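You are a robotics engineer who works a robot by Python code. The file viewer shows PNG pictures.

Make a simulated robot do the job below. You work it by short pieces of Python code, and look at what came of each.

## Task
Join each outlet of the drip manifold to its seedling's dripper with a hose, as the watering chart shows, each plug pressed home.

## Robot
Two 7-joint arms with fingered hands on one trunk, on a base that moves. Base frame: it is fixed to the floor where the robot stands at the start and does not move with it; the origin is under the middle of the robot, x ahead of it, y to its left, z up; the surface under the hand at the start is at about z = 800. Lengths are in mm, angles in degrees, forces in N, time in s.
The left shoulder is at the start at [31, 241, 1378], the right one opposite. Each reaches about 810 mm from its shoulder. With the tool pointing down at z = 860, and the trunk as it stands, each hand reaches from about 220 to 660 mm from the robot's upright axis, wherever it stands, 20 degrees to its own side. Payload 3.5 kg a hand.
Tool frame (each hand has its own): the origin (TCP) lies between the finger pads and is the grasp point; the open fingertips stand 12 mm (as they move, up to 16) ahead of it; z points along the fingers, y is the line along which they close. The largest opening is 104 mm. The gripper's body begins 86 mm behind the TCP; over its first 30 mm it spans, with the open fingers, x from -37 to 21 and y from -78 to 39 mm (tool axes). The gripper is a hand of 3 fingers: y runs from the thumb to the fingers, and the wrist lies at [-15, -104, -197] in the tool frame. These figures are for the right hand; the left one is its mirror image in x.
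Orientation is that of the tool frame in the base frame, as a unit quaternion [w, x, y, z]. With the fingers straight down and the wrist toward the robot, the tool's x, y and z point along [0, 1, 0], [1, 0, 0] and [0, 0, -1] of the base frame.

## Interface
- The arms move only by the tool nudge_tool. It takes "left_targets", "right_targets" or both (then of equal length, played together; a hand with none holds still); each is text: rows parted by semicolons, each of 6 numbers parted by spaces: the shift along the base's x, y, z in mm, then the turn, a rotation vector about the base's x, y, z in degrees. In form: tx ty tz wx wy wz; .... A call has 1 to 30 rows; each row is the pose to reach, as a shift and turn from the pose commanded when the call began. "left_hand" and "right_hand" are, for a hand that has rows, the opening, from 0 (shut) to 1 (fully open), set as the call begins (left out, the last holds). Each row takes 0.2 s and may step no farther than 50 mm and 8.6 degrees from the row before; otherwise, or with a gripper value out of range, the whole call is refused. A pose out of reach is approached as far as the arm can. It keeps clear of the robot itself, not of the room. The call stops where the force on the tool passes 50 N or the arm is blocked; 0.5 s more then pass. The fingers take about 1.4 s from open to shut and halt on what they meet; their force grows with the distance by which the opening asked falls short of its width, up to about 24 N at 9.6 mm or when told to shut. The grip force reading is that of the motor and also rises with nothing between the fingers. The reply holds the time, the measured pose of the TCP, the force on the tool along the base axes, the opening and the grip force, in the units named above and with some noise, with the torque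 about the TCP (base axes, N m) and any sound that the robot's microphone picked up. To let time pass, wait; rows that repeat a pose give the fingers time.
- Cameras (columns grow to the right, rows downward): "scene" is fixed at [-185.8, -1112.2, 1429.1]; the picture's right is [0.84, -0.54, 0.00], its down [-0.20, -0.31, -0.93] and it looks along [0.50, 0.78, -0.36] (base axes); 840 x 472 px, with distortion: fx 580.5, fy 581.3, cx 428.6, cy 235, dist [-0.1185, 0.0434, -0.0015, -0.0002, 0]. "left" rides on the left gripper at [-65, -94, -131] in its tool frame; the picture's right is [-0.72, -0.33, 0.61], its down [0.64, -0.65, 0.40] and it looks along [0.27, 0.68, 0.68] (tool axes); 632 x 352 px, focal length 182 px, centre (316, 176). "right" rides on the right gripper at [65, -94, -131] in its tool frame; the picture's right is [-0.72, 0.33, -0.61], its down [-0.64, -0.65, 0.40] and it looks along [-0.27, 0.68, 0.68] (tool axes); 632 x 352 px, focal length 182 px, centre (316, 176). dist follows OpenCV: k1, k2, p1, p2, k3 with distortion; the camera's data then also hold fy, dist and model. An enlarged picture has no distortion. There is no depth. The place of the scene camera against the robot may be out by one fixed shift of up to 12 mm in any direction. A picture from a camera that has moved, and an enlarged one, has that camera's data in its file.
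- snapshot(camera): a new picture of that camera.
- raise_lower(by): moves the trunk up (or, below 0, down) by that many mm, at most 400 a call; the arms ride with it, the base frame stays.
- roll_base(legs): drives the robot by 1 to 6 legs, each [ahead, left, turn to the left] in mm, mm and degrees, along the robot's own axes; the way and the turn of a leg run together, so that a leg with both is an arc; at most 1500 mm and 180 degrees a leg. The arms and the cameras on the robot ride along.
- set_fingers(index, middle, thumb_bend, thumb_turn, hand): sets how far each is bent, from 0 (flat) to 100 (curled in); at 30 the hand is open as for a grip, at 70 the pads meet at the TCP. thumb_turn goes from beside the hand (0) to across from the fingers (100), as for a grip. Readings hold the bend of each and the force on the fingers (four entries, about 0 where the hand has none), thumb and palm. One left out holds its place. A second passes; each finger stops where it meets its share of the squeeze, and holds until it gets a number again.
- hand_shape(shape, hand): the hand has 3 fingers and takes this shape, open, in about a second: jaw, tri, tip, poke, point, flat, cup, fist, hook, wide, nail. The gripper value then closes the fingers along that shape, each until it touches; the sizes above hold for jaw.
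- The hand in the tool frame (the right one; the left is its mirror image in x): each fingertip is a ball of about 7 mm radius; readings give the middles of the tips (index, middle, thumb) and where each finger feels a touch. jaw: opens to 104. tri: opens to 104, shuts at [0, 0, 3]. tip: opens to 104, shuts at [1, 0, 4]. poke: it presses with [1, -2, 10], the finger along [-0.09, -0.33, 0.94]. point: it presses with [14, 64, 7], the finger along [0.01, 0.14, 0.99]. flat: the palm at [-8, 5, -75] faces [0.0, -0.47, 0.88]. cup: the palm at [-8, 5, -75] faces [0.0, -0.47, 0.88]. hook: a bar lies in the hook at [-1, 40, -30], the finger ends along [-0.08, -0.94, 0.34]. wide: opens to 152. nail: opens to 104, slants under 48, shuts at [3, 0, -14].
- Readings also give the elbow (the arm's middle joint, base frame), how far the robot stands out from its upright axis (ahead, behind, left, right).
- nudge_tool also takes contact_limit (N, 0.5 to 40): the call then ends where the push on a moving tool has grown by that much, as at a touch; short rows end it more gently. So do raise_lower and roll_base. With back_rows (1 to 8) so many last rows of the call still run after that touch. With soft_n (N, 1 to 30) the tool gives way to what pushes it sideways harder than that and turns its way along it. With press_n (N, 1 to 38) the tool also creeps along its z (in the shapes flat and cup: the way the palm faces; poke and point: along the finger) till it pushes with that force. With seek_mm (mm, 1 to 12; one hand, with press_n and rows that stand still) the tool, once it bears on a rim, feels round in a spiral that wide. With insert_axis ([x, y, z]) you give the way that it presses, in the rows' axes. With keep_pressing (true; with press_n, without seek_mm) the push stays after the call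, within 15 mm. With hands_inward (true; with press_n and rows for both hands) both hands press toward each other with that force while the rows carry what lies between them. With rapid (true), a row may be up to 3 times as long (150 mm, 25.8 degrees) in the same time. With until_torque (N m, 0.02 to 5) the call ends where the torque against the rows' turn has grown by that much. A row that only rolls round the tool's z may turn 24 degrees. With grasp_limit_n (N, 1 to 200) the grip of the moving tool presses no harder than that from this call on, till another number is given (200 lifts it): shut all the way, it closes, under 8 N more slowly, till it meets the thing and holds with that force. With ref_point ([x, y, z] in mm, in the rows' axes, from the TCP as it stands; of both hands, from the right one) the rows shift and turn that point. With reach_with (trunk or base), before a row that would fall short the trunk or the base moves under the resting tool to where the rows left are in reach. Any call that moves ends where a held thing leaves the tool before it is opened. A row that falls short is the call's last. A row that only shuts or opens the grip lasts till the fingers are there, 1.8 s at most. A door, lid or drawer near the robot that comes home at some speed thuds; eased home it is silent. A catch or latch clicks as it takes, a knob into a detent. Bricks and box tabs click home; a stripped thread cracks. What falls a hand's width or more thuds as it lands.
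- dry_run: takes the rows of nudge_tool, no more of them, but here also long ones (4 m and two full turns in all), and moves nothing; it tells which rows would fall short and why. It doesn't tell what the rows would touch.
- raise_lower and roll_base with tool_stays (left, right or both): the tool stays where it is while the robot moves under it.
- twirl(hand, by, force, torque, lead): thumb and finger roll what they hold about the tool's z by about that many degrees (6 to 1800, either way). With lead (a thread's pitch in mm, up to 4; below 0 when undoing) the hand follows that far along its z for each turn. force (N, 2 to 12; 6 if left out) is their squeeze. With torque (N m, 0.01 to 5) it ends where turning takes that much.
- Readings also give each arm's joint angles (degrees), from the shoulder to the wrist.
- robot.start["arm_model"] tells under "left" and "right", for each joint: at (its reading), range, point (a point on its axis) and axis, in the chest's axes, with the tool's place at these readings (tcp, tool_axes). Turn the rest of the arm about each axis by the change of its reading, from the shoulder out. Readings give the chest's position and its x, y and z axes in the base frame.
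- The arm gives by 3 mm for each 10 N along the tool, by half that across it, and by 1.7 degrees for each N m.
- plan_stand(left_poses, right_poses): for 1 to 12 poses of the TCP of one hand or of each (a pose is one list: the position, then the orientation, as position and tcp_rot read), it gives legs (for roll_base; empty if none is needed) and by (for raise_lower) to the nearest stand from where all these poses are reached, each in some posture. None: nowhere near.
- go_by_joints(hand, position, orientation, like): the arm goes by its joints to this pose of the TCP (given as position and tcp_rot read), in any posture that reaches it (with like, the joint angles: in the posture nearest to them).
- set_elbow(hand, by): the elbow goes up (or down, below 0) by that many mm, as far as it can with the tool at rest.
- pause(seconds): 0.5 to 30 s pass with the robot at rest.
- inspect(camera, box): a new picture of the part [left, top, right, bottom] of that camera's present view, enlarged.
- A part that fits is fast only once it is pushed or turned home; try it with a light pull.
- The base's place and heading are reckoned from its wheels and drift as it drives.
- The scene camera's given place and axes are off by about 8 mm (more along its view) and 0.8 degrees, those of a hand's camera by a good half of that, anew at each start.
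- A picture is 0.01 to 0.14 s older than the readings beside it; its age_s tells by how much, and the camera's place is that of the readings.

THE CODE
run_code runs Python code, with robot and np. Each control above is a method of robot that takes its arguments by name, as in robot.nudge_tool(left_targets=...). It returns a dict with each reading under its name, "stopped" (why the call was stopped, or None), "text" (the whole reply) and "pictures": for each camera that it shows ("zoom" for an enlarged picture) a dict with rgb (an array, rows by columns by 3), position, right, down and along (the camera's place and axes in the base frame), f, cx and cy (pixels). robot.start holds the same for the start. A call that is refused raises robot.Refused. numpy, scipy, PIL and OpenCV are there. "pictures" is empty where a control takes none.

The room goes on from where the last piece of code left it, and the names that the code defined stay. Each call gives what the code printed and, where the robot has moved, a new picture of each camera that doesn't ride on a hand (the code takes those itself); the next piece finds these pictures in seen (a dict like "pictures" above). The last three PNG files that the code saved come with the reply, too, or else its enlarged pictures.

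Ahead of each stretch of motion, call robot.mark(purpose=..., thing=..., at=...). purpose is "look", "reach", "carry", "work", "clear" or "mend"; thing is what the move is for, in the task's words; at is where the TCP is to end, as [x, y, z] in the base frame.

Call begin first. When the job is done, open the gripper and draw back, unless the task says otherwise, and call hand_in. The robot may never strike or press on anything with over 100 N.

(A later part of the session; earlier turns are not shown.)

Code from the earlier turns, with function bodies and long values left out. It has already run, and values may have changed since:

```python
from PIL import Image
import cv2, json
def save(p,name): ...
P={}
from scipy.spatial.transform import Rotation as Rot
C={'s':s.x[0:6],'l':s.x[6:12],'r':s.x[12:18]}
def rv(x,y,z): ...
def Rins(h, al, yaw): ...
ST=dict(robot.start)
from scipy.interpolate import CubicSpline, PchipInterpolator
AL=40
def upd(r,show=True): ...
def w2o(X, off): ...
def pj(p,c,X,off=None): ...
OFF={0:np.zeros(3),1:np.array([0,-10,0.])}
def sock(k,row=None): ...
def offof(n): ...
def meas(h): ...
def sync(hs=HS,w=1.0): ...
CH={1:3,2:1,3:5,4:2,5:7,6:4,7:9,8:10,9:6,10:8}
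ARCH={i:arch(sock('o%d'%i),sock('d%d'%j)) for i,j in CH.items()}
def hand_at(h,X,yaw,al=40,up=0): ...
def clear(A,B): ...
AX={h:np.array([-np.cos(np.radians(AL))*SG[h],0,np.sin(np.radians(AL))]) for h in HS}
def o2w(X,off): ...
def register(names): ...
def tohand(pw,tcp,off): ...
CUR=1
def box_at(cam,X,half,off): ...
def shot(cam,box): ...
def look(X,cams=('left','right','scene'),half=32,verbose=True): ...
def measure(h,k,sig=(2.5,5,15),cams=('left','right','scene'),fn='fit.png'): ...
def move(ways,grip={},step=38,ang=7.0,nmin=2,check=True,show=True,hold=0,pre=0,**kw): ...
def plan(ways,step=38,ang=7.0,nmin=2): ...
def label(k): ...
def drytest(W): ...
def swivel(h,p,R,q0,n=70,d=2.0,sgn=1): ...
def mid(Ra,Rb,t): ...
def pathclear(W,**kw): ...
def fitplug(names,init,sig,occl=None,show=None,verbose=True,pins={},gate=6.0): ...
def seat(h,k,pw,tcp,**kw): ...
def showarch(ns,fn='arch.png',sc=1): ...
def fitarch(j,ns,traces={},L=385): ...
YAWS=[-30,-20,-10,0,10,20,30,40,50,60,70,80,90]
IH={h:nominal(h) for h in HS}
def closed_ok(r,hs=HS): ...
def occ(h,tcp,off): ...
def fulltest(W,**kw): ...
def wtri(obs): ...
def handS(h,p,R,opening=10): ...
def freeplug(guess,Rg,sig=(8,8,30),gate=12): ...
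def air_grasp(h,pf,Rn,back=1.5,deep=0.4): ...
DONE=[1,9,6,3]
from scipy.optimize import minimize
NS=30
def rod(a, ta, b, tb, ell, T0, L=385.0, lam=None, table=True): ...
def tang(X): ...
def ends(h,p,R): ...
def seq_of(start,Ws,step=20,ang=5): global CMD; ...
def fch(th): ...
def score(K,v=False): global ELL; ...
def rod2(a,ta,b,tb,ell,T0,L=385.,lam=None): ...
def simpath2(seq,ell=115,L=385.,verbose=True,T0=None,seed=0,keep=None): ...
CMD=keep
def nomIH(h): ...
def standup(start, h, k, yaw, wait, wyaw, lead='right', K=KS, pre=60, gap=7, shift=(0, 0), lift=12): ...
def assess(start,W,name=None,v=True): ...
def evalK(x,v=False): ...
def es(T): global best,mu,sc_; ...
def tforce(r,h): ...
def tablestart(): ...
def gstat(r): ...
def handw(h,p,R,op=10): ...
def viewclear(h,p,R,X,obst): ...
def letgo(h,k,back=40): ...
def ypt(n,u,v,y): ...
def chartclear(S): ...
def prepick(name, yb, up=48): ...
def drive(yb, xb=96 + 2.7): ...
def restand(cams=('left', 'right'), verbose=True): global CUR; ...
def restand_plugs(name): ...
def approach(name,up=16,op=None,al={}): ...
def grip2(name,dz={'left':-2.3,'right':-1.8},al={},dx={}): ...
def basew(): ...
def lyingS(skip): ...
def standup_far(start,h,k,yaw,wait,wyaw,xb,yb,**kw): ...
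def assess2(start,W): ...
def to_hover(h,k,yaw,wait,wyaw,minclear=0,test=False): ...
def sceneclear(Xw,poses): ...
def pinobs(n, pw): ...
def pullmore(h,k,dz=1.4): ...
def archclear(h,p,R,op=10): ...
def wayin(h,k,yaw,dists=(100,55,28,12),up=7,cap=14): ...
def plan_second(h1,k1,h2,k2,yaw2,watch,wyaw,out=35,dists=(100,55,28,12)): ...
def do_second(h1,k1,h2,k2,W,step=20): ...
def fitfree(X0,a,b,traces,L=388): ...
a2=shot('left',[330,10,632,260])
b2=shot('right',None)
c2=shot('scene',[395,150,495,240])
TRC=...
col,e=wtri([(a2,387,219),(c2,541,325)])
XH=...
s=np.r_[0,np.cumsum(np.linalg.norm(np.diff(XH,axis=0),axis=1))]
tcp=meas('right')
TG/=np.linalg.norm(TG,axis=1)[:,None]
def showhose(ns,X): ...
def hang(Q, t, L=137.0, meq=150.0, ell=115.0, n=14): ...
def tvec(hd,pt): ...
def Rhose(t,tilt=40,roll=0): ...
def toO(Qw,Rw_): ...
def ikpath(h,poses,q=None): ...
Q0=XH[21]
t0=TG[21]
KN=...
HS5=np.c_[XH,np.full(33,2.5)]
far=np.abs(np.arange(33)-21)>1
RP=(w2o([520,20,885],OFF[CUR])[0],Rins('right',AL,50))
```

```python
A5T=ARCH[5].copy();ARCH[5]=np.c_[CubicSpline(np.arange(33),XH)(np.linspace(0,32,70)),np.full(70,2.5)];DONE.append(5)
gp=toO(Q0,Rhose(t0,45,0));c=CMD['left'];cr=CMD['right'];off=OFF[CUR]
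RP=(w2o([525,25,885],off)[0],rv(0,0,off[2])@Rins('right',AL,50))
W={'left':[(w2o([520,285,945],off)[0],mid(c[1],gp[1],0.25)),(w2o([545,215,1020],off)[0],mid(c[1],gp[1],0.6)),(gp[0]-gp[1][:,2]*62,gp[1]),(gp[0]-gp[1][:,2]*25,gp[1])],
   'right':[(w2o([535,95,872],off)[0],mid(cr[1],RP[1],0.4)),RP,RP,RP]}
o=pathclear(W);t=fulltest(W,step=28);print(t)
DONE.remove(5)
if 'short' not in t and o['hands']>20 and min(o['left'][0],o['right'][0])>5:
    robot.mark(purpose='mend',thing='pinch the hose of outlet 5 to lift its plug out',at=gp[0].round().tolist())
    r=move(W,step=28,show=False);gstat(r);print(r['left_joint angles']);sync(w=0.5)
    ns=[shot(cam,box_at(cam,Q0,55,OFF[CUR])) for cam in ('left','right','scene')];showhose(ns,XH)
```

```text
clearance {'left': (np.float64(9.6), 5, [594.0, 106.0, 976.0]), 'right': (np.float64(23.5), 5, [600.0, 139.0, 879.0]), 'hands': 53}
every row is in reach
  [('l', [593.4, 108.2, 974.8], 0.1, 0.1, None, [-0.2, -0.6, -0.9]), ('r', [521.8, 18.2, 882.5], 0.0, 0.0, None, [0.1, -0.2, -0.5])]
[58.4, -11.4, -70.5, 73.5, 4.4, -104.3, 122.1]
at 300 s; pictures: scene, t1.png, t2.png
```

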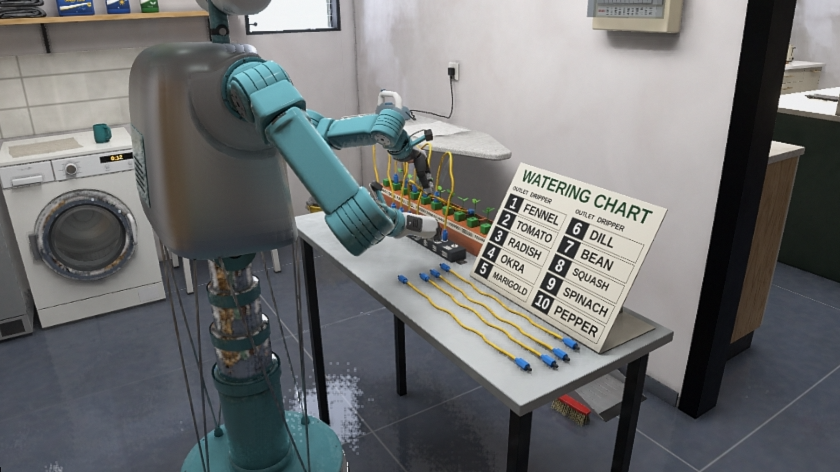

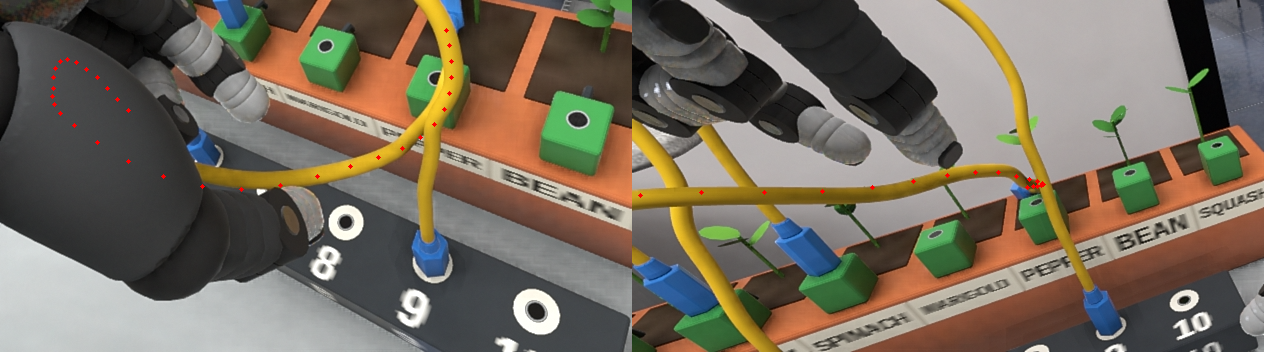

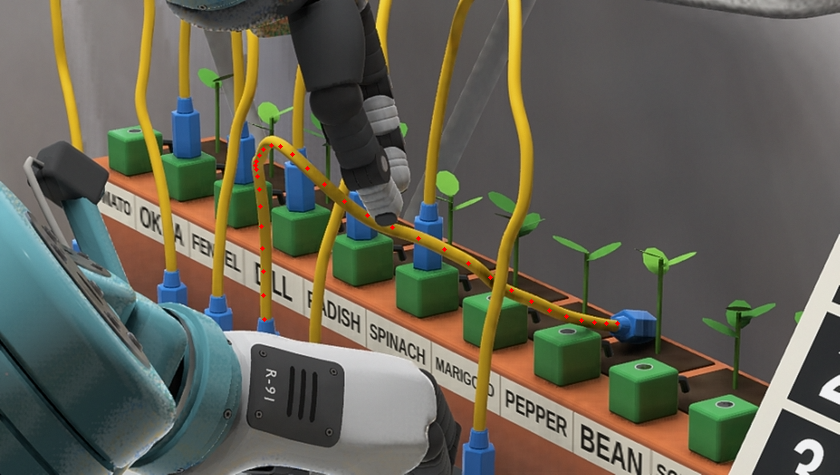

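```python
e=0.5*(meas('left')[0]+np.array(ST['left_position']))-CMD['left'][0]
r=move({'left':[(gp[0]-0.7*e+[0.4,0.5,-0.5],gp[1])]},step=10,show=False)
r=upd(robot.nudge_tool(left_targets='; '.join(['0 0 0 0 0 0']*5),left_hand=0,grasp_limit_n=200),False);gstat(r);print(r['left_fingertips'],r['left_grip_width'],r['left_gripper_force'])
ns=[shot(cam,box_at(cam,Q0,35,OFF[CUR])) for cam in ('left','right','scene')];showhose(ns,XH)
```

```text
[('l', [601.3, 99.0, 952.6], 0.0, 0.1, None, [-0.3, 0.0, -0.1]), ('r', [521.8, 18.2, 882.4], 0.0, 0.0, None, [0.3, 0.0, -0.3])]
[[-2.4, 3.1, 4.0], [8.5, -3.8, -54.2], [1.1, -8.6, 3.4]] 0.0 24.0
at 304 s; pictures: scene, t1.png, t2.png
```

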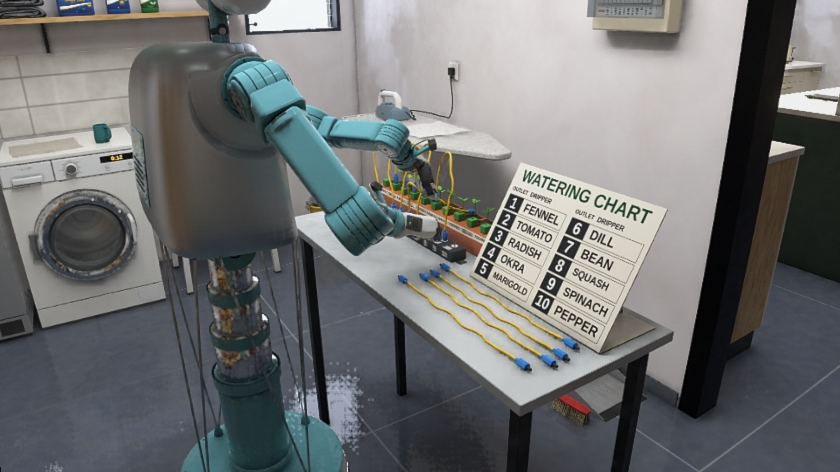

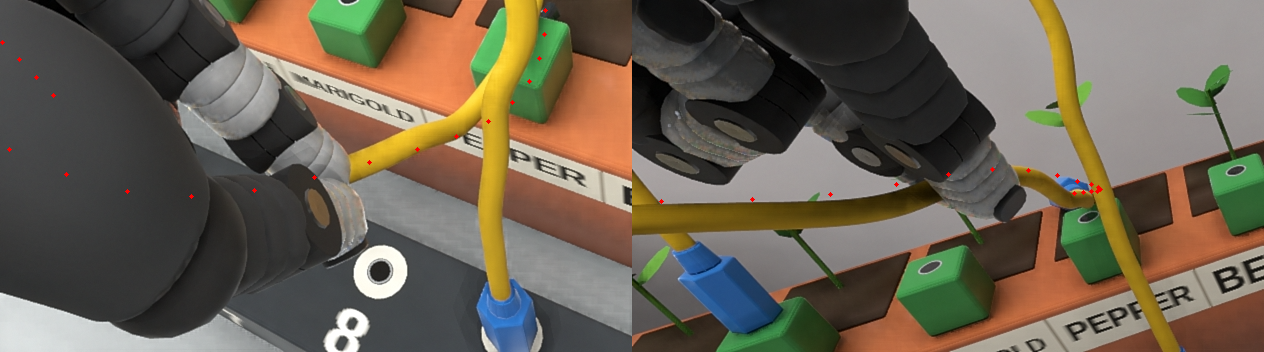

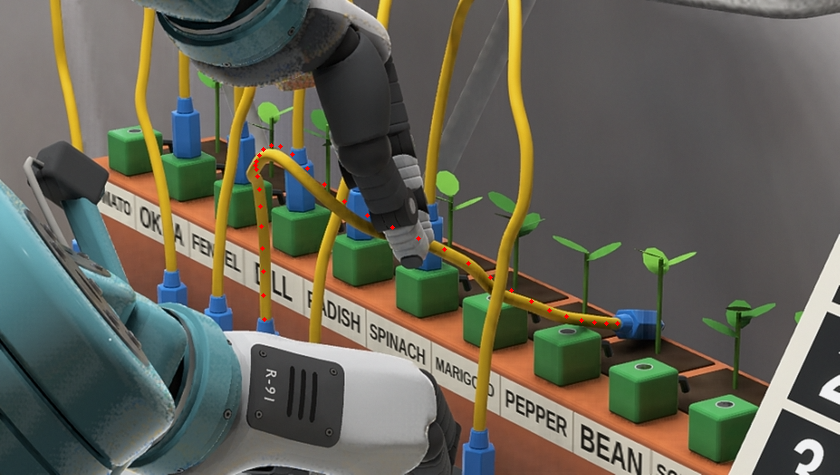

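```python
ps=[toO(Q,Rhose(t,45,0)) for Q,t in KN]
W={'left':ps[1:3]};print(fulltest(W,step=14));pathclear(W)
robot.mark(purpose='mend',thing='lift the slipped plug off the planter by its hose',at=ps[4][0].round().tolist())
r=move(W,step=14,show=False);gstat(r);print(r['left_joint angles'])
a2=shot('left',None);b2=shot('right',[100,0,450,220]);c2=shot('scene',[385,130,505,240])
for n_,f in ((a2,'l.png'),(b2,'r.png'),(c2,'s.png')): save(P[n_],f)
```

```text
every row is in reach
 clearance {'left': (np.float64(30.2), 9, [603.0, 101.0, 955.0])}
  [('l', [592.1, 137.0, 1045.8], 0.0, 0.0, None, [0.4, 0.0, -0.2]), ('r', [521.8, 18.1, 882.3], 0.0, 0.1, None, [-0.1, -0.3, 1.1])]
[80.4, -9.0, -91.2, 80.5, 31.8, -115.1, 166.3]
at 307 s; pictures: scene, l.png, r.png, s.png
```

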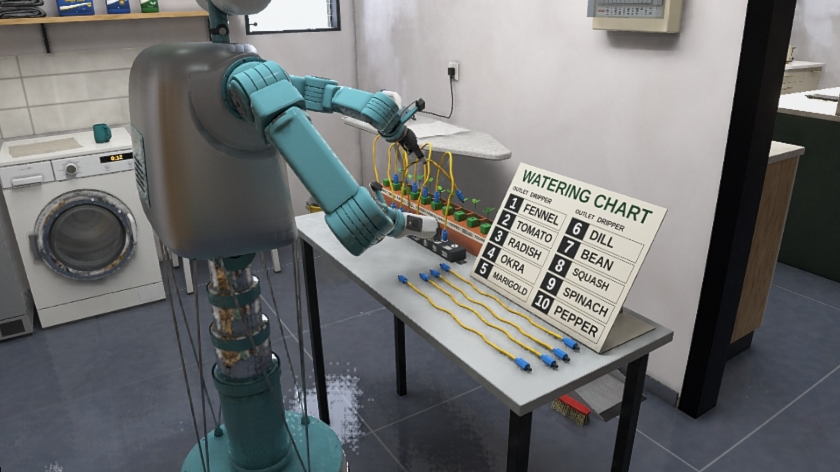

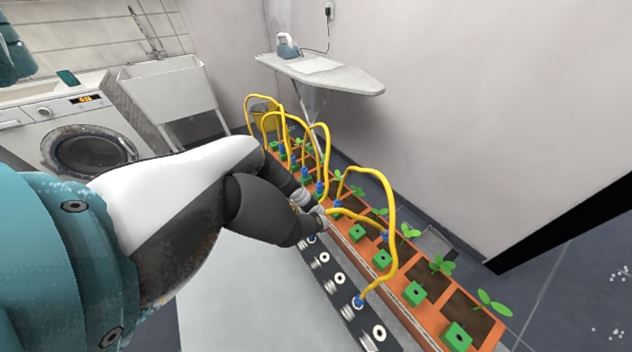

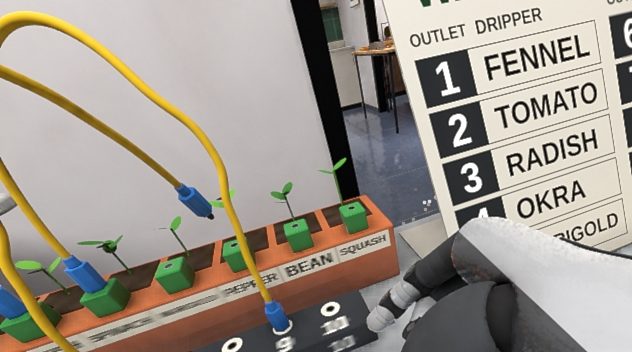

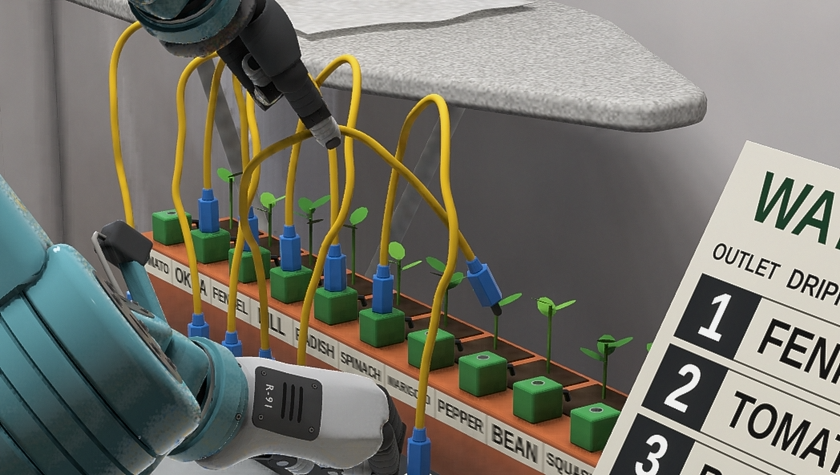

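```python
sync(w=0.5)
for n_ in (b2,c2): register([n_])
cen,e=wtri([(b2,195,201),(c2,484,284)]);tp,e2=wtri([(b2,212,218),(c2,498,314)]);print(cen,e,tp,e2)
ax=(tp-cen)/np.linalg.norm(tp-cen);xx=np.cross([0,0,1.],ax);xx/=np.linalg.norm(xx)
pf=freeplug(cen,np.array([xx,np.cross(ax,xx),ax]).T,sig=(5,10,30),gate=6)
Q=o2w(CMD['left'][0]+CMD['left'][1]@[0,-2,3],OFF[CUR])[0];print(Q,pf[1].round(2))
for meq in (60,100,140):
    X,th=hang(Q,KN[2][1],meq=meq);print(meq,X[-2].round(),round(th))
```

```text
[693.36151858 117.34849828 936.64808223] [np.float64(0.2), np.float64(0.2)] [702.91057941 115.02025539 915.39283255] [np.float64(0.3), np.float64(0.3)]
 reg left [-1.2, -0.4, -0.4, 0.1, -0.1, 0.3] 8 0.59
 reg right [-0.5, 0.0, -0.3, -0.1, -0.2, 0.2] 10 0.13
 reg scene [-0.1, -0.1, 0.0, -0.0, -0.0, -0.0] 2 0.02
 fit d [-0.2 -0.2 -0.5 -0.3 -1.6 21.4] sd [0.1 0.1 0.1 0.4 0.7 1.5] cost 13.6 [('l966', 90), ('r972', 90), ('s978', 90)]
[693.1 117.2 936.1] [ 0.4  -0.13 -0.91] corner heading 56
[ 596.11709058  143.41717136 1044.07405709] [[ 0.55  0.73  0.4 ]
 [ 0.82 -0.55 -0.13]
 [ 0.13  0.4  -0.91]]
60 [720. 110. 958.] -44
100 [709. 113. 945.] -52
140 [700. 115. 937.] -59
at 307 s; pictures: fit.png
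```

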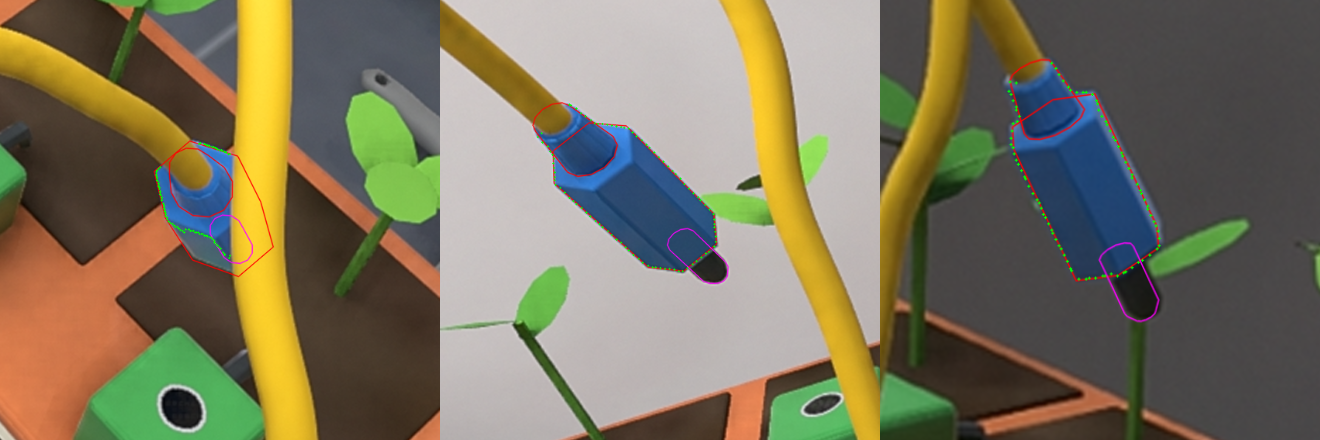

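```python
KN[3]=((545,165,1045),tvec(-30,-12));KN[4]=((552,196,1026),tvec(-85,-28))
ps=[toO(Q,Rhose(t,45,0)) for Q,t in KN]
X,th=hang(np.array(KN[4][0],float),KN[4][1],meq=170);print(X[-2].round(),th)
axp=(X[-1]-X[-2])/23;g=air_grasp('right',(X[-2],np.array([[1,0,0],[0,1,0],axp]).T),Rins('right',AL,49));print(g[0].round())
print('hands at grasp',clear(handS('left',*ps[4]),handS('right',*g,opening=26)),'hose',clear(handw('right',*g,op=26),np.c_[X[:12],np.full(12,2.5)]))
W={'left':ps[3:5]};t=fulltest(W,step=16,ang=6);print(t);pathclear({**W,'right':[CMD['right']]*2})
print(drytest({'left':ps[3:5]+[ps[4]],'right':[CMD['right']]*2+[g]}))
if 'short' not in t:
    r=move(W,step=16,ang=6,show=False);gstat(r);print(r['left_joint angles'])
    r=upd(robot.pause(seconds=0.5),False) if False else r
    sync(w=0.5)
    a2=shot('left',None);b2=shot('right',None);c2=shot('scene',[370,130,500,260])
    for n_,f in ((a2,'l.png'),(b2,'r.png'),(c2,'s.png')): save(P[n_],f)
```

```text
[559. 116. 895.] -69.77899895623635
[554. 107. 900.]
hands at grasp 62.500657248655116 hose 24.838214571427585
every row is in reach
 clearance {'left': (np.float64(61.3), 9, [590.0, 138.0, 1047.0]), 'right': (np.float64(99.3), 9, [521.0, 18.0, 883.0]), 'hands': 113}
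every row is in reach
  [('l', [549.8, 190.2, 1028.7], 0.0, 0.1, None, [0.7, -0.6, -1.7]), ('r', [521.8, 18.1, 882.4], 0.1, 0.0, None, [0.2, -0.3, 0.6])]
[94.6, 24.3, -103.0, 113.2, 44.0, -69.2, 110.7]
at 311 s; pictures: scene, l.png, r.png, s.png
```

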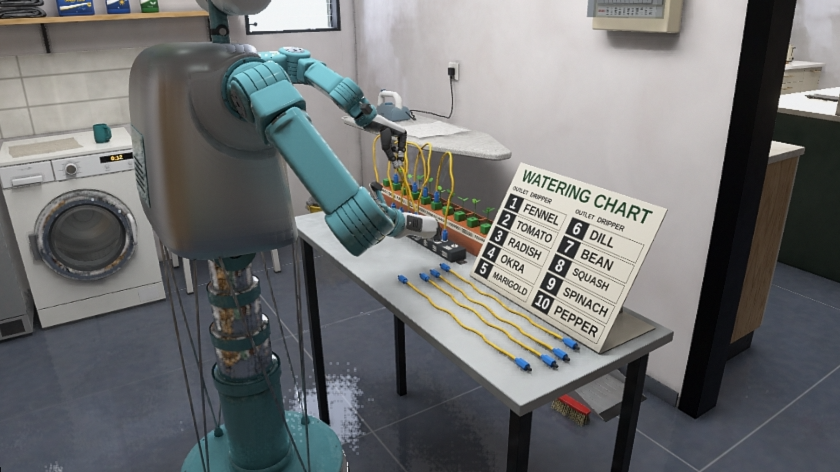

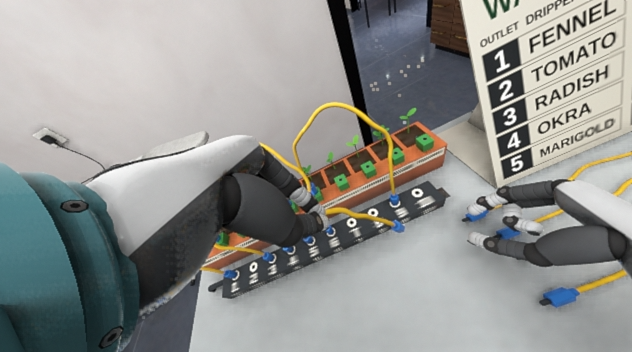

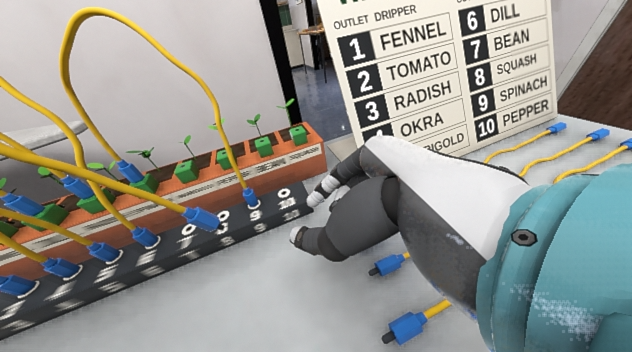

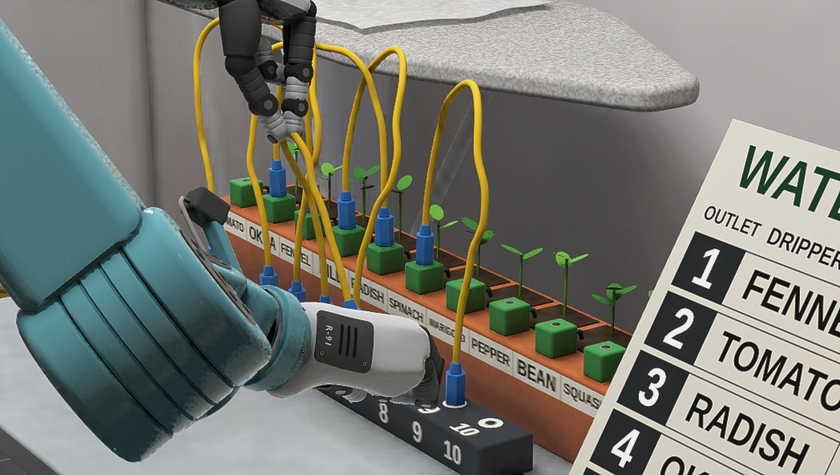

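```python
for n_ in (a2,b2): register([n_])
cen,e=wtri([(a2,400,227),(b2,204,219)]);print(cen,e)
ax=axp;xx=np.array([1,-0.19,0.]);xx-=ax*(xx@ax);xx/=np.linalg.norm(xx)
ns_=look(cen,('left','right'),half=40)
pf=fitplug(ns_,(cen,np.array([xx,np.cross(ax,xx),ax]).T),(5,10,30),None,show=['fit.png',cen],gate=7)
print(pf[0].round(1),pf[1].round(2))
def flat_yaws(h,pf):
    out=[]
    for k in range(6):
        nrm=pf[1]@rv(0,0,30+60*k)@[1,0,0];best=max((air_grasp(h,pf,Rins(h,AL,y))[1][:,1]@(rv(0,0,OFF[CUR][2])@nrm),y) for y in range(-30,100))
        if best[0]>0.999: out.append(best[1])
    return out
print(flat_yaws('right',pf))
```

```text
[553.37077845 116.79110894 898.20994983] [np.float64(0.1), np.float64(0.1)]
 reg left [-0.2, 0.6, 0.3, -0.0, 0.1, 0.2] 12 0.26
 reg right [-0.5, 0.1, -0.2, -0.0, -0.2, 0.1] 7 0.2
 fit d [  3.3   2.7  -3.1  -0.    1.2 -27. ] sd [0.2 0.1 0.2 0.6 0.7 1.9] cost 8.2 [('l982', 90), ('r988', 90)]
[556.7 119.5 895.1] [[ 0.96  0.29  0.05]
 [ 0.29 -0.89 -0.34]
 [-0.05  0.34 -0.94]]
[76, 16]
at 311 s; pictures: fit.png
```

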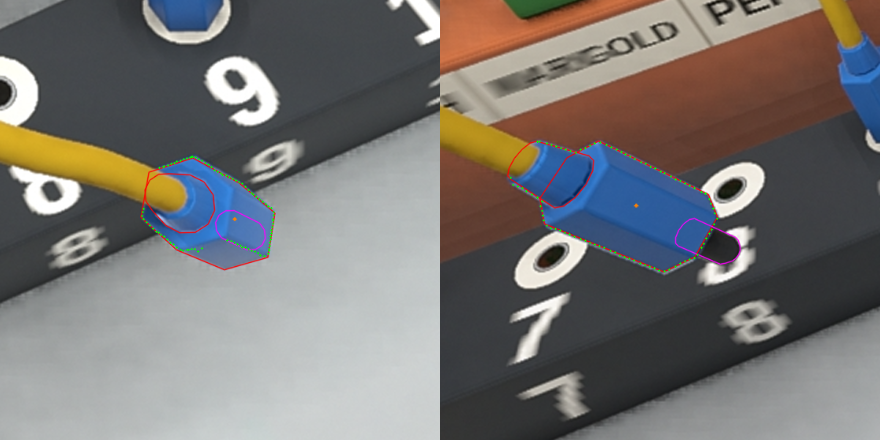

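```python
for y in (16,22,76):
    g=air_grasp('right',pf,Rins('right',AL,y));print(y,g[0].round(),'hands',[round(clear(handS('left',*CMD['left']),handS('right',g[0]-g[1][:,2]*d,g[1],26))) for d in (0,25,50)])
g=air_grasp('right',pf,Rins('right',AL,17));cr=CMD['right']
lat=g[1][:,2]-pf[1][:,2]*(g[1][:,2]@pf[1][:,2]);lat/=np.linalg.norm(lat)
W={'right':[(g[0]-lat*45+[0,-12,0],mid(cr[1],g[1],0.8)),(g[0]-lat*24,g[1])]}
o=pathclear({**W,'left':[CMD['left']]*2});t=fulltest(W,step=20,ang=6);print(t)
if 'short' not in t and o['hands']>15:
    robot.mark(purpose='mend',thing='take the hanging plug by its flats',at=g[0].round().tolist())
    r=move(W,step=20,ang=6,show=False);sync(['right'],w=0.5)
    ns_=look(pf[0],half=40);pf=fitplug(ns_,pf,(3,5,10),occ('right',meas('right'),OFF[CUR]),show=['fit.png',pf[0]],gate=6);print(pf[0].round(1),pf[1].round(2),flat_yaws('right',pf))
```

```text
16 [551. 112. 899.] hands [56, 63, 70]
22 [551. 111. 899.] hands [57, 64, 71]
76 [553. 110. 900.] hands [80, 87, 76]
 clearance {'right': (np.float64(79.3), 9, [528.0, 105.0, 901.0]), 'left': (np.float64(74.1), 6, [550.0, 189.0, 1029.0]), 'hands': 72}
every row is in reach
 reg left [-0.3, 0.6, 0.3, -0.0, 0.1, 0.2] 15 0.5
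 reg right [-0.0, -0.0, -0.5, -0.0, -0.0, 0.1] 6 0.25
 reg scene [-0.2, -0.1, 0.6, -0.0, 0.0, 0.0] 4 0.12
 fit d [-0.9  1.1 -0.5  1.7  0.4 -0.4] sd [0.1 0.1 0.2 0.5 0.5 1.3] cost 7.1 [('l994', 90), ('r1000', 90)]
[555.8 120.6 894.6] [[ 0.95  0.3   0.05]
 [ 0.3  -0.9  -0.31]
 [-0.05  0.31 -0.95]] [77, 17]
at 313 s; pictures: scene, fit.png
```

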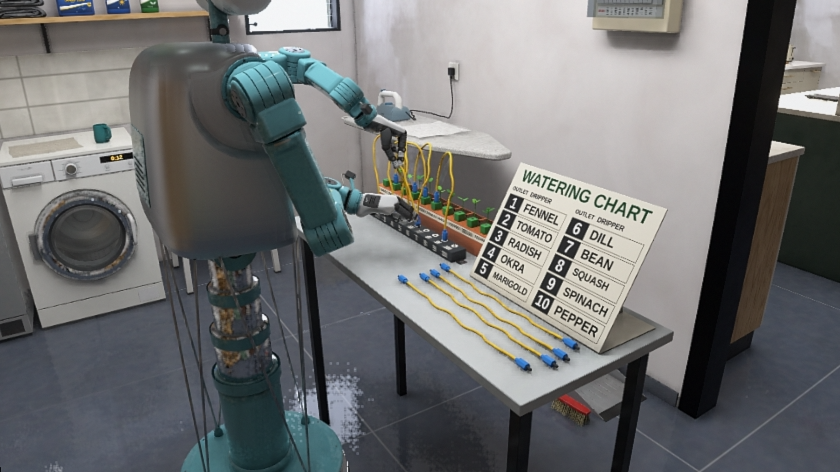

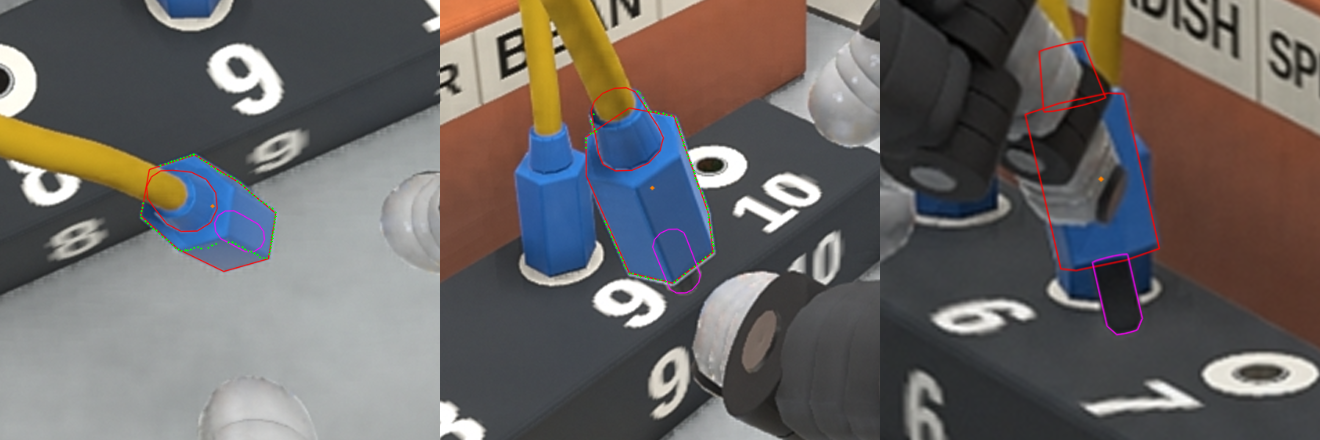

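```python
g=air_grasp('right',pf,Rins('right',AL,17),back=2.0,deep=0.6)
r=move({'right':[g]},step=9,show=False)
ns_=look(pf[0],('left','right'),half=36,verbose=False);pf2=fitplug(ns_,pf,(3,5,10),occ('right',meas('right'),OFF[CUR]),show=['fit.png',pf[0]],gate=5)
ih=tohand(pf2,meas('right'),OFF[CUR]);T=np.array(ST['right_fingertips']);print(ih[0].round(1),ih[1].round(2),T)
dd=ih[0]-(T[0]+T[2])/2;print('along',dd@AX['right'],'outward',dd@np.array([0.643,0,0.766]),'y',dd[1])
```

```text
fit d [-0.3 -0.   0.4 -0.1 -0.2  1.4] sd [0.1 0.1 0.3 0.6 0.5 1.2] cost 7.6 [('l1007', 90), ('r1013', 90)]
[-1.7 -0.3  4. ] [[ 0.64 -0.01 -0.77]
 [ 0.02  1.    0.  ]
 [ 0.77 -0.02  0.64]] [[  0.2  19.6   3.5]
 [ -9.4  -3.3 -47.5]
 [  0.5 -20.9   3. ]]
along 2.062454029224928 outward -0.7842508109723717 y 0.38304435098332323
at 314 s; pictures: scene, fit.png
```

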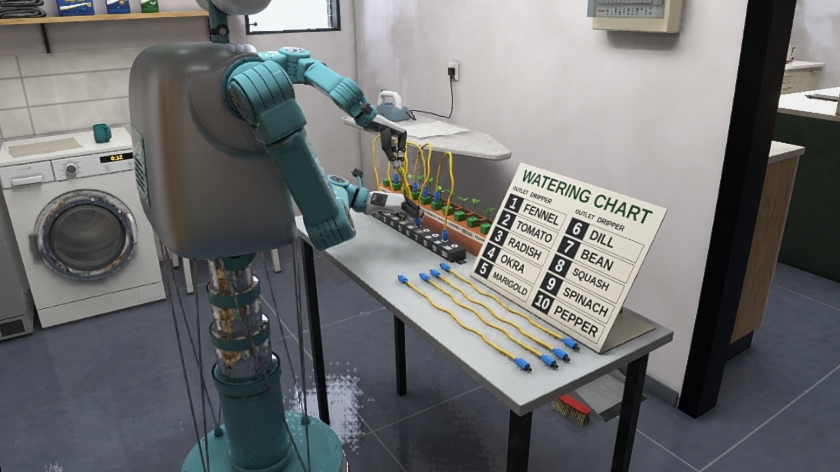

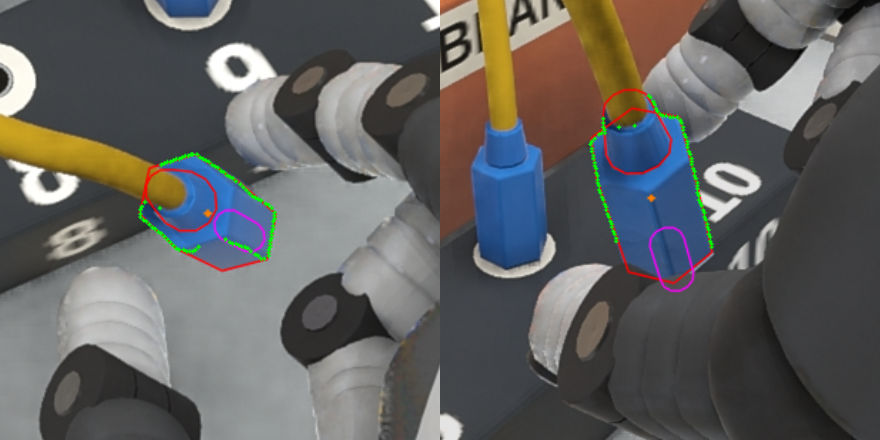

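```python
r=upd(robot.nudge_tool(right_targets='; '.join(['0 0 0 0 0 0']*5),right_hand=0,grasp_limit_n=200),False);closed_ok(r,['right']);gstat(r);print(r['right_bend'])
ns_=look(pf[0],('left','right'),half=36,verbose=False);pf2=fitplug(ns_,pf2,(3,5,10),occ('right',meas('right'),OFF[CUR]),show=['fit.png',pf[0]],gate=5)
IH['right']=tohand(pf2,meas('right'),OFF[CUR]);print(IH['right'][0].round(1),IH['right'][1].round(2))
```

```text
grip [('right', 9.3, 22.6, 22.6, [1.1, 9.7, 3.8], [-1.2, -12.3, 2.1])]
  [('l', [550.0, 190.3, 1028.9], 0.0, 0.0, None, [0.2, -0.2, 0.2]), ('r', [552.9, 113.8, 897.7], 22.6, 22.6, [[1.1, 7.0, 4.0], None, [0.1, -9.2, 3.2]], [-1.0, -0.2, -0.3])]
[67.0, 100.0, 65.0, 100.0]
 fit d [-0.9  2.4 -1.  -1.   1.  -6.9] sd [0.2 0.2 0.4 0.9 0.6 1.5] cost 6.8 [('l1019', 88), ('r1025', 90)]
[-1.8 -3.1  4.2] [[ 0.65  0.08 -0.75]
 [-0.1   1.    0.02]
 [ 0.75  0.06  0.66]]
at 317 s; pictures: scene, fit.png
```

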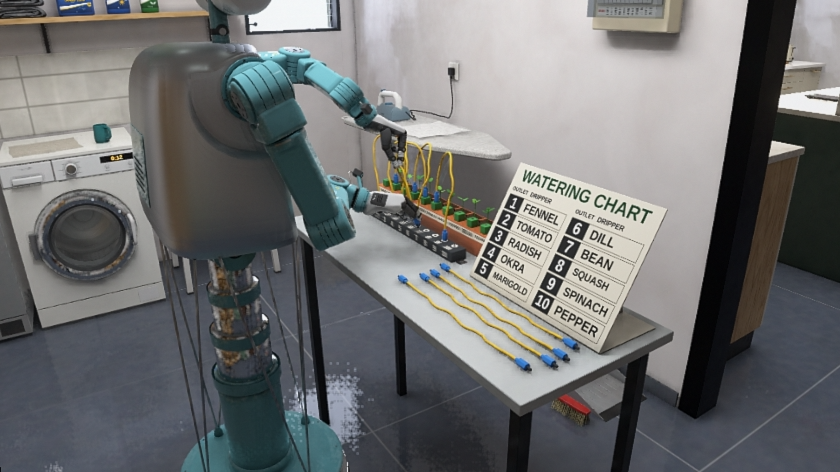

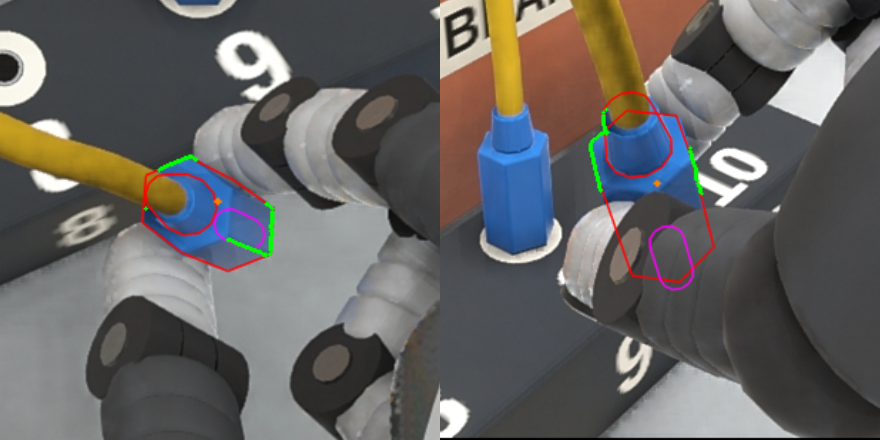

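```python
off=OFF[CUR];c=CMD['left'];cr=CMD['right'];IH['right']=(IH['right'][0]+[0,1,0],IH['right'][1])
up=(c[0]+[-8,14,58],c[1]);Rw=rv(0,0,off[2])@Rins('left',AL,56)
w2=wayin('right','d7',20)
W={'left':[(w2o([505,255,1080],off)[0],mid(c[1],Rw,0.2)),(w2o([505,305,1010],off)[0],mid(c[1],Rw,0.6)),(w2o([530,305,920],off)[0],Rw),(w2o([545,300,885],off)[0],Rw),(w2o([545,300,885],off)[0],Rw)],'right':w2}
W2={'left':[up]+W['left'],'right':[cr]+W['right']};pathclear(W2);t=fulltest(W2,step=24);print(t)
seq=seq_of(dict(CMD),[W2],14,5);kp=[];T0=None;cl=[]
a=w2o(sock('o5')+[0,0,32],off)[0]
for s_ in seq:
    b_,ab=ends('right',*s_['right'])
    if T0 is None: tt=np.linspace(0,np.pi,NS+1)[:,None];T0=tang(a+(b_-a)*(1-np.cos(tt))/2+np.array([0,0,150])*np.sin(tt))[0]
    X,T0,*_=rod(a,np.array([0,0,1.]),b_,ab,115,T0,L=396);cl.append(round(clear(handS('left',*s_['left'],26),np.c_[X,np.full(len(X),2.5)])))
print(cl)
```

```text
s 100 lat 0 clr 36;  s 55 lat 0 clr 18;  s 28 lat 0 clr 15;  s 12 lat 0 clr 14;
 clearance {'left': (np.float64(59.2), 4, [545.0, 292.0, 885.0]), 'right': (np.float64(13.9), 9, [671.0, 147.0, 933.0]), 'hands': 14}
every row is in reach
[3, 2, 6, 18, 28, 35, 35, 37, 52, 72, 88, 92, 94, 95, 95, 94, 93, 91, 89, 85, 81, 77, 73, 70, 67, 63, 59, 57, 57, 57]
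at 317 s; pictures: scene
```

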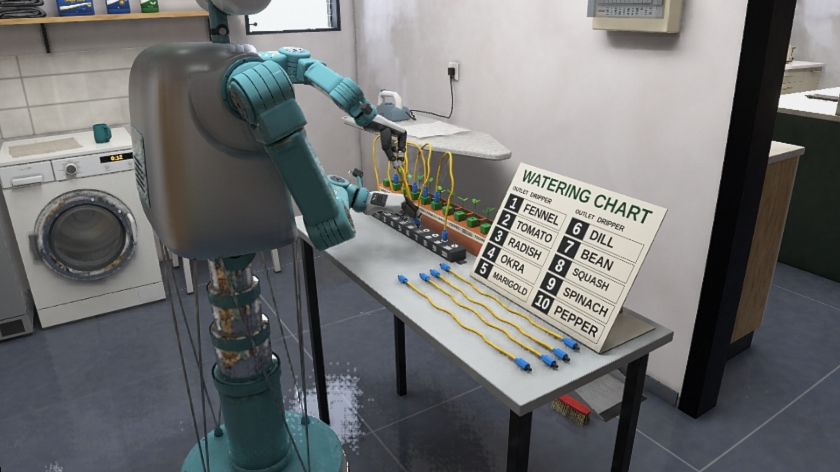

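```python
W['left'][0]=(w2o([510,285,1085],off)[0],W['left'][0][1]);W['left'][1]=(w2o([505,335,1010],off)[0],W['left'][1][1]);W['left'][2]=(w2o([530,320,920],off)[0],Rw)
W2={'left':[up]+W['left'],'right':[cr]+W['right']};o=pathclear(W2);t=fulltest(W2,step=24);print(t)
assert 'short' not in t and o['hands']>20
robot.mark(purpose='clear',thing='the hose of outlet 5',at=up[0].round().tolist())
r=move({'left':[up]},grip={'left':0.26},pre=3,step=18,show=False);gstat(r)
robot.mark(purpose='carry',thing='hose plug to '+label('d7'),at=W['right'][-1][0].round().tolist())
r=move(W,step=24,show=False);gstat(r);print(r['left_joint angles'],r['right_fingertips']);sync(w=0.5)
pw,tcp,ns=measure('right','d7')
```

```text
clearance {'left': (np.float64(59.2), 4, [545.0, 292.0, 885.0]), 'right': (np.float64(13.9), 9, [671.0, 147.0, 933.0]), 'hands': 32}
every row is in reach
  [('l', [543.3, 203.0, 1087.5], 0.1, 0.0, None, [1.2, -0.2, 0.2]), ('r', [552.9, 113.8, 897.7], 22.5, 22.4, [[1.7, 7.2, 3.9], None, [1.4, -8.4, 3.4]], [0.6, 0.0, -1.0])]
  [('l', [544.7, 292.2, 884.7], 0.0, 0.1, None, [0.0, -0.8, 0.5]), ('r', [680.7, 151.3, 927.2], 22.3, 22.1, [[1.4, 6.6, 4.0], None, [2.2, -8.6, 2.6]], [-0.1, -0.3, -0.5])]
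[46.8, 43.8, -91.0, 110.7, -19.9, -57.2, 155.1] [[0.9, 10.2, 3.8], [-9.4, -2.7, -58.5], [2.9, -13.0, 1.7]]
 reg left [-0.3, 0.0, -0.4, -0.1, 0.1, 0.1] 8 0.36
 reg right [0.0, 0.3, -0.4, -0.1, 0.1, 0.0] 2 0.34
 reg scene [0.2, 0.1, -0.1, 0.0, -0.0, 0.0] 6 0.16
 fit d [-1.2  1.7  2.3  3.2  3.3 13.5] sd [0.2 0.2 0.1 1.3 0.6 2. ] cost 6.6 [('l1031', 90), ('r1037', 90), ('s1043', 23)]
 tip-socket [-0.36  2.99  8.5 ] axis tilt [2.3 4.1]
 in hand [-0.4 -4.1  2.3] [-0.715 -0.033  0.699] tcp [680.5 150.2 926. ] cmd [680.6 150.4 926.4]
at 324 s; pictures: scene, fit.png
```

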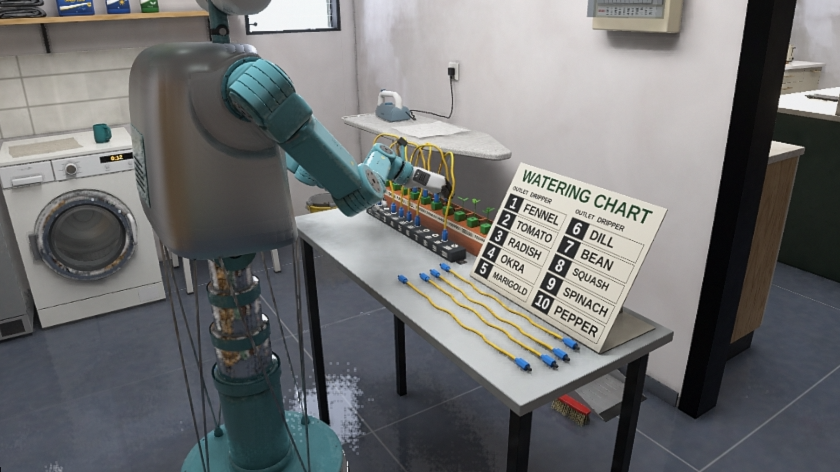

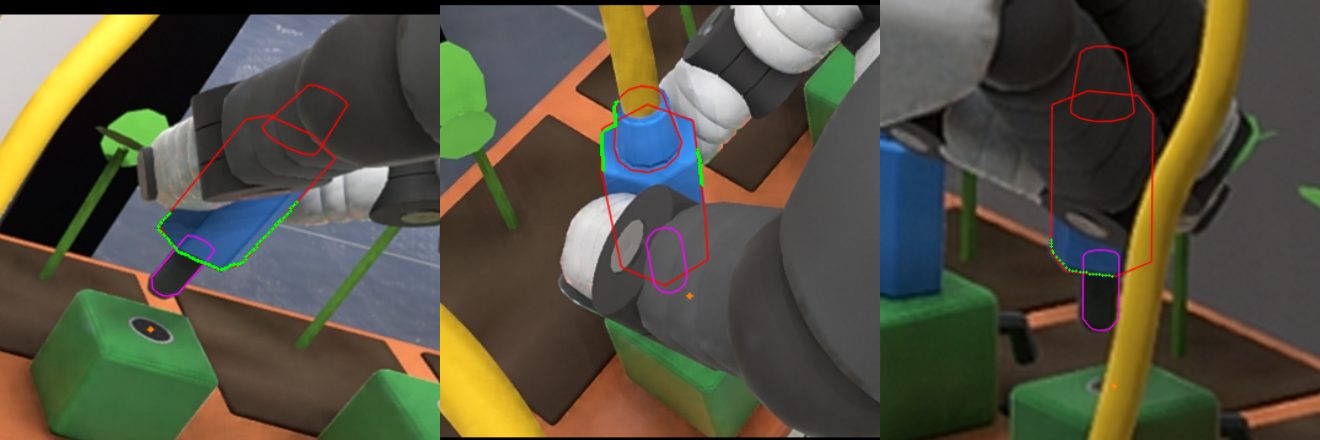

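```python
good,pw,tcp,r=seat('right','d7',pw,tcp);gstat(r)
```

```text
! heard: snap
 press right d7 snap True F [-1.2, -2.3, 15.5] z 906.7 cmd 895.7 None
 pull F [-0.1, 3.0, -1.3] z 908.7 []
 pull2 F [-1.1, 2.9, -4.4] z 909.0 []
 reg left [-0.3, 0.1, -0.4, -0.1, 0.0, 0.1] 6 0.2
 reg right [0.1, 0.0, -0.1, -0.0, 0.1, 0.0] 2 0.32
 reg scene [0.1, -0.2, 0.4, 0.0, -0.0, 0.0] 5 0.17
 fit d [-0.1 -1.3 -1.6  0.8 -0.2  3.8] sd [0.2 0.1 0.2 1.  0.8 2.4] cost 11.8 [('l1044', 90), ('r1050', 90), ('s1056', 21)]
 tip-socket [ -0.4    0.48 -11.05] axis tilt [-0.3  1.7]
 in hand [-2.  -3.   3.1] [-0.714 -0.047  0.698] tcp [681.7 150.  908.3] cmd [681.2 149.  910. ]
 SEATED
  [('l', [545.5, 292.6, 884.2], 0.1, 0.1, None, [0.4, 0.8, 0.6]), ('r', [682.5, 149.5, 909.0], 20.6, 23.4, [[0.5, 7.1, 3.8], None, [-0.2, -8.5, 3.6]], [-1.1, 2.9, -4.4])]
at 329 s; pictures: scene, fit.png
```

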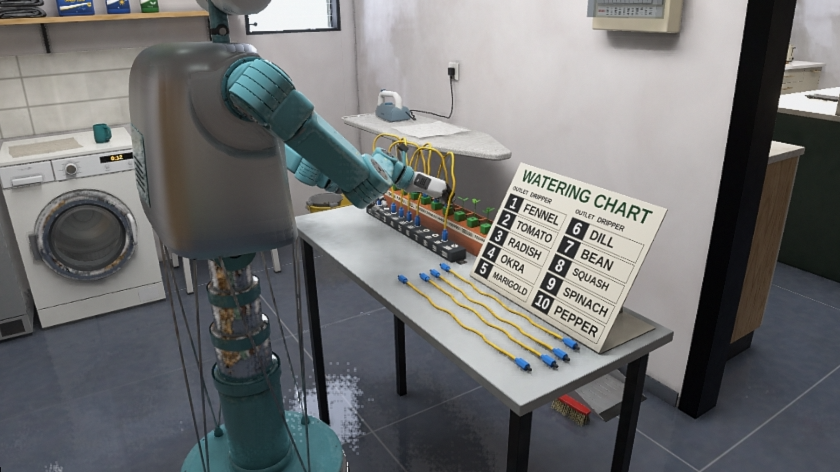

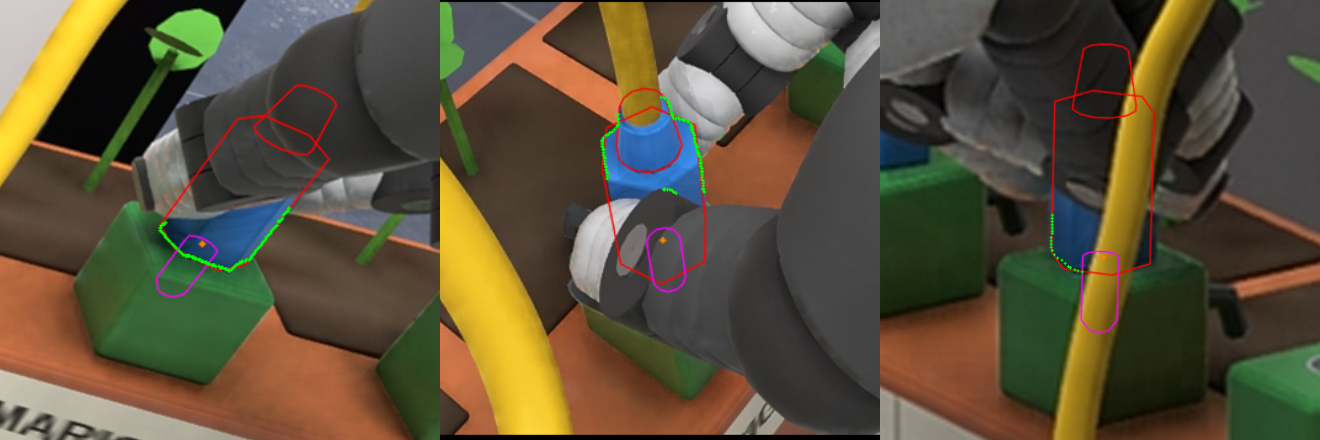

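```python
def retreat(h,k,dist=(60,115),lat=(0,0),op=0.26):
    p1,R1=CMD[h];y=IH[h][0][1]+0.5;d=-R1[:,2]*[1,1,0];d/=np.linalg.norm(d);n=np.cross([0,0,1.],d)
    q=p1+R1[:,1]*y;W={h:[(p1-R1[:,2]*5+R1[:,1]*y*0.8,R1),(q-R1[:,2]*28+n*lat[0]*0.5,R1)]+[(q+d*s+n*e+[0,0,22],R1) for s,e in zip(dist,lat)]}
    o='left' if h=='right' else 'right';pathclear({**W,o:[CMD[o]]*len(W[h])});t=fulltest(W,step=22);print(t);assert 'short' not in t
    robot.mark(purpose='clear',thing='plug in '+label(k),at=W[h][-1][0].round().tolist())
    r=move(W,grip={h:op},pre=2,step=22,show=False);gstat(r);sync(w=0.5)
ARCH[5]=A5T
retreat('right','d7',op=0.25)
r=upd(robot.set_elbow(hand='left',by=-90),False);print(r['left_joint angles'],r['left_elbow'],r['right_joint angles']);sync(w=0.5)
NA=[shot(c,None) for c in ('left','right')]+[shot('scene',[340,110,520,240])]
for n_ in NA: register([n_])
b_=sock('d7')+[0,0,32];a=sock('o5')+[0,0,32];tt=np.linspace(0,np.pi,NS+1)[:,None]
def modelarch(j):
    a=sock('o%d'%j)+[0,0,32];b_=sock('d%d'%CH[j])+[0,0,32]
    X=rod(a,np.array([0,0,1.]),b_,np.array([0,0,-1.]),125,tang(a+(b_-a)*(1-np.cos(tt))/2+np.array([0,0,150])*np.sin(tt))[0],L=392)[0]
    ARCH[j]=np.vstack([np.c_[CubicSpline(np.arange(31),X)(np.linspace(0,30,60)),np.full(60,2.5)],ARCH[j][60:]])
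modelarch(5);DONE.append(5);fitarch(5,NA,L=392)
def showA(NA): showarch(NA,'arch1.png');im=Image.open('arch1.png');im.crop((0,0,1264,352)).save('a1.png');im.crop((1264,0,2104,475)).save('a2.png')
showA(NA)
```

```text
clearance {'right': (np.float64(17.2), 9, [679.0, 150.0, 912.0]), 'left': (np.float64(59.3), 4, [545.0, 292.0, 885.0]), 'hands': 54}
every row is in reach
  [('l', [545.5, 292.5, 884.1], 0.0, 0.0, None, [0.0, -0.3, 0.2]), ('r', [570.8, 115.7, 933.6], 0.0, 0.0, None, [0.1, -0.5, 0.6])]
[11.7, 32.4, -45.3, 110.8, -15.7, -47.1, 116.4] [175.5, 571.7, 1018.7] [36.8, 12.4, -69.2, 101.2, -23.3, -104.3, 145.7]
5 33.6 [[623, 273, 863], [624, 275, 899], [626, 280, 936], [629, 282, 972], [635, 277, 1008], [644, 261, 1039], [655, 231, 1056], [668, 198, 1049], [678, 178, 1021], [683, 169, 986], [684, 165, 950]]
at 334 s; pictures: scene, a1.png, a2.png
```

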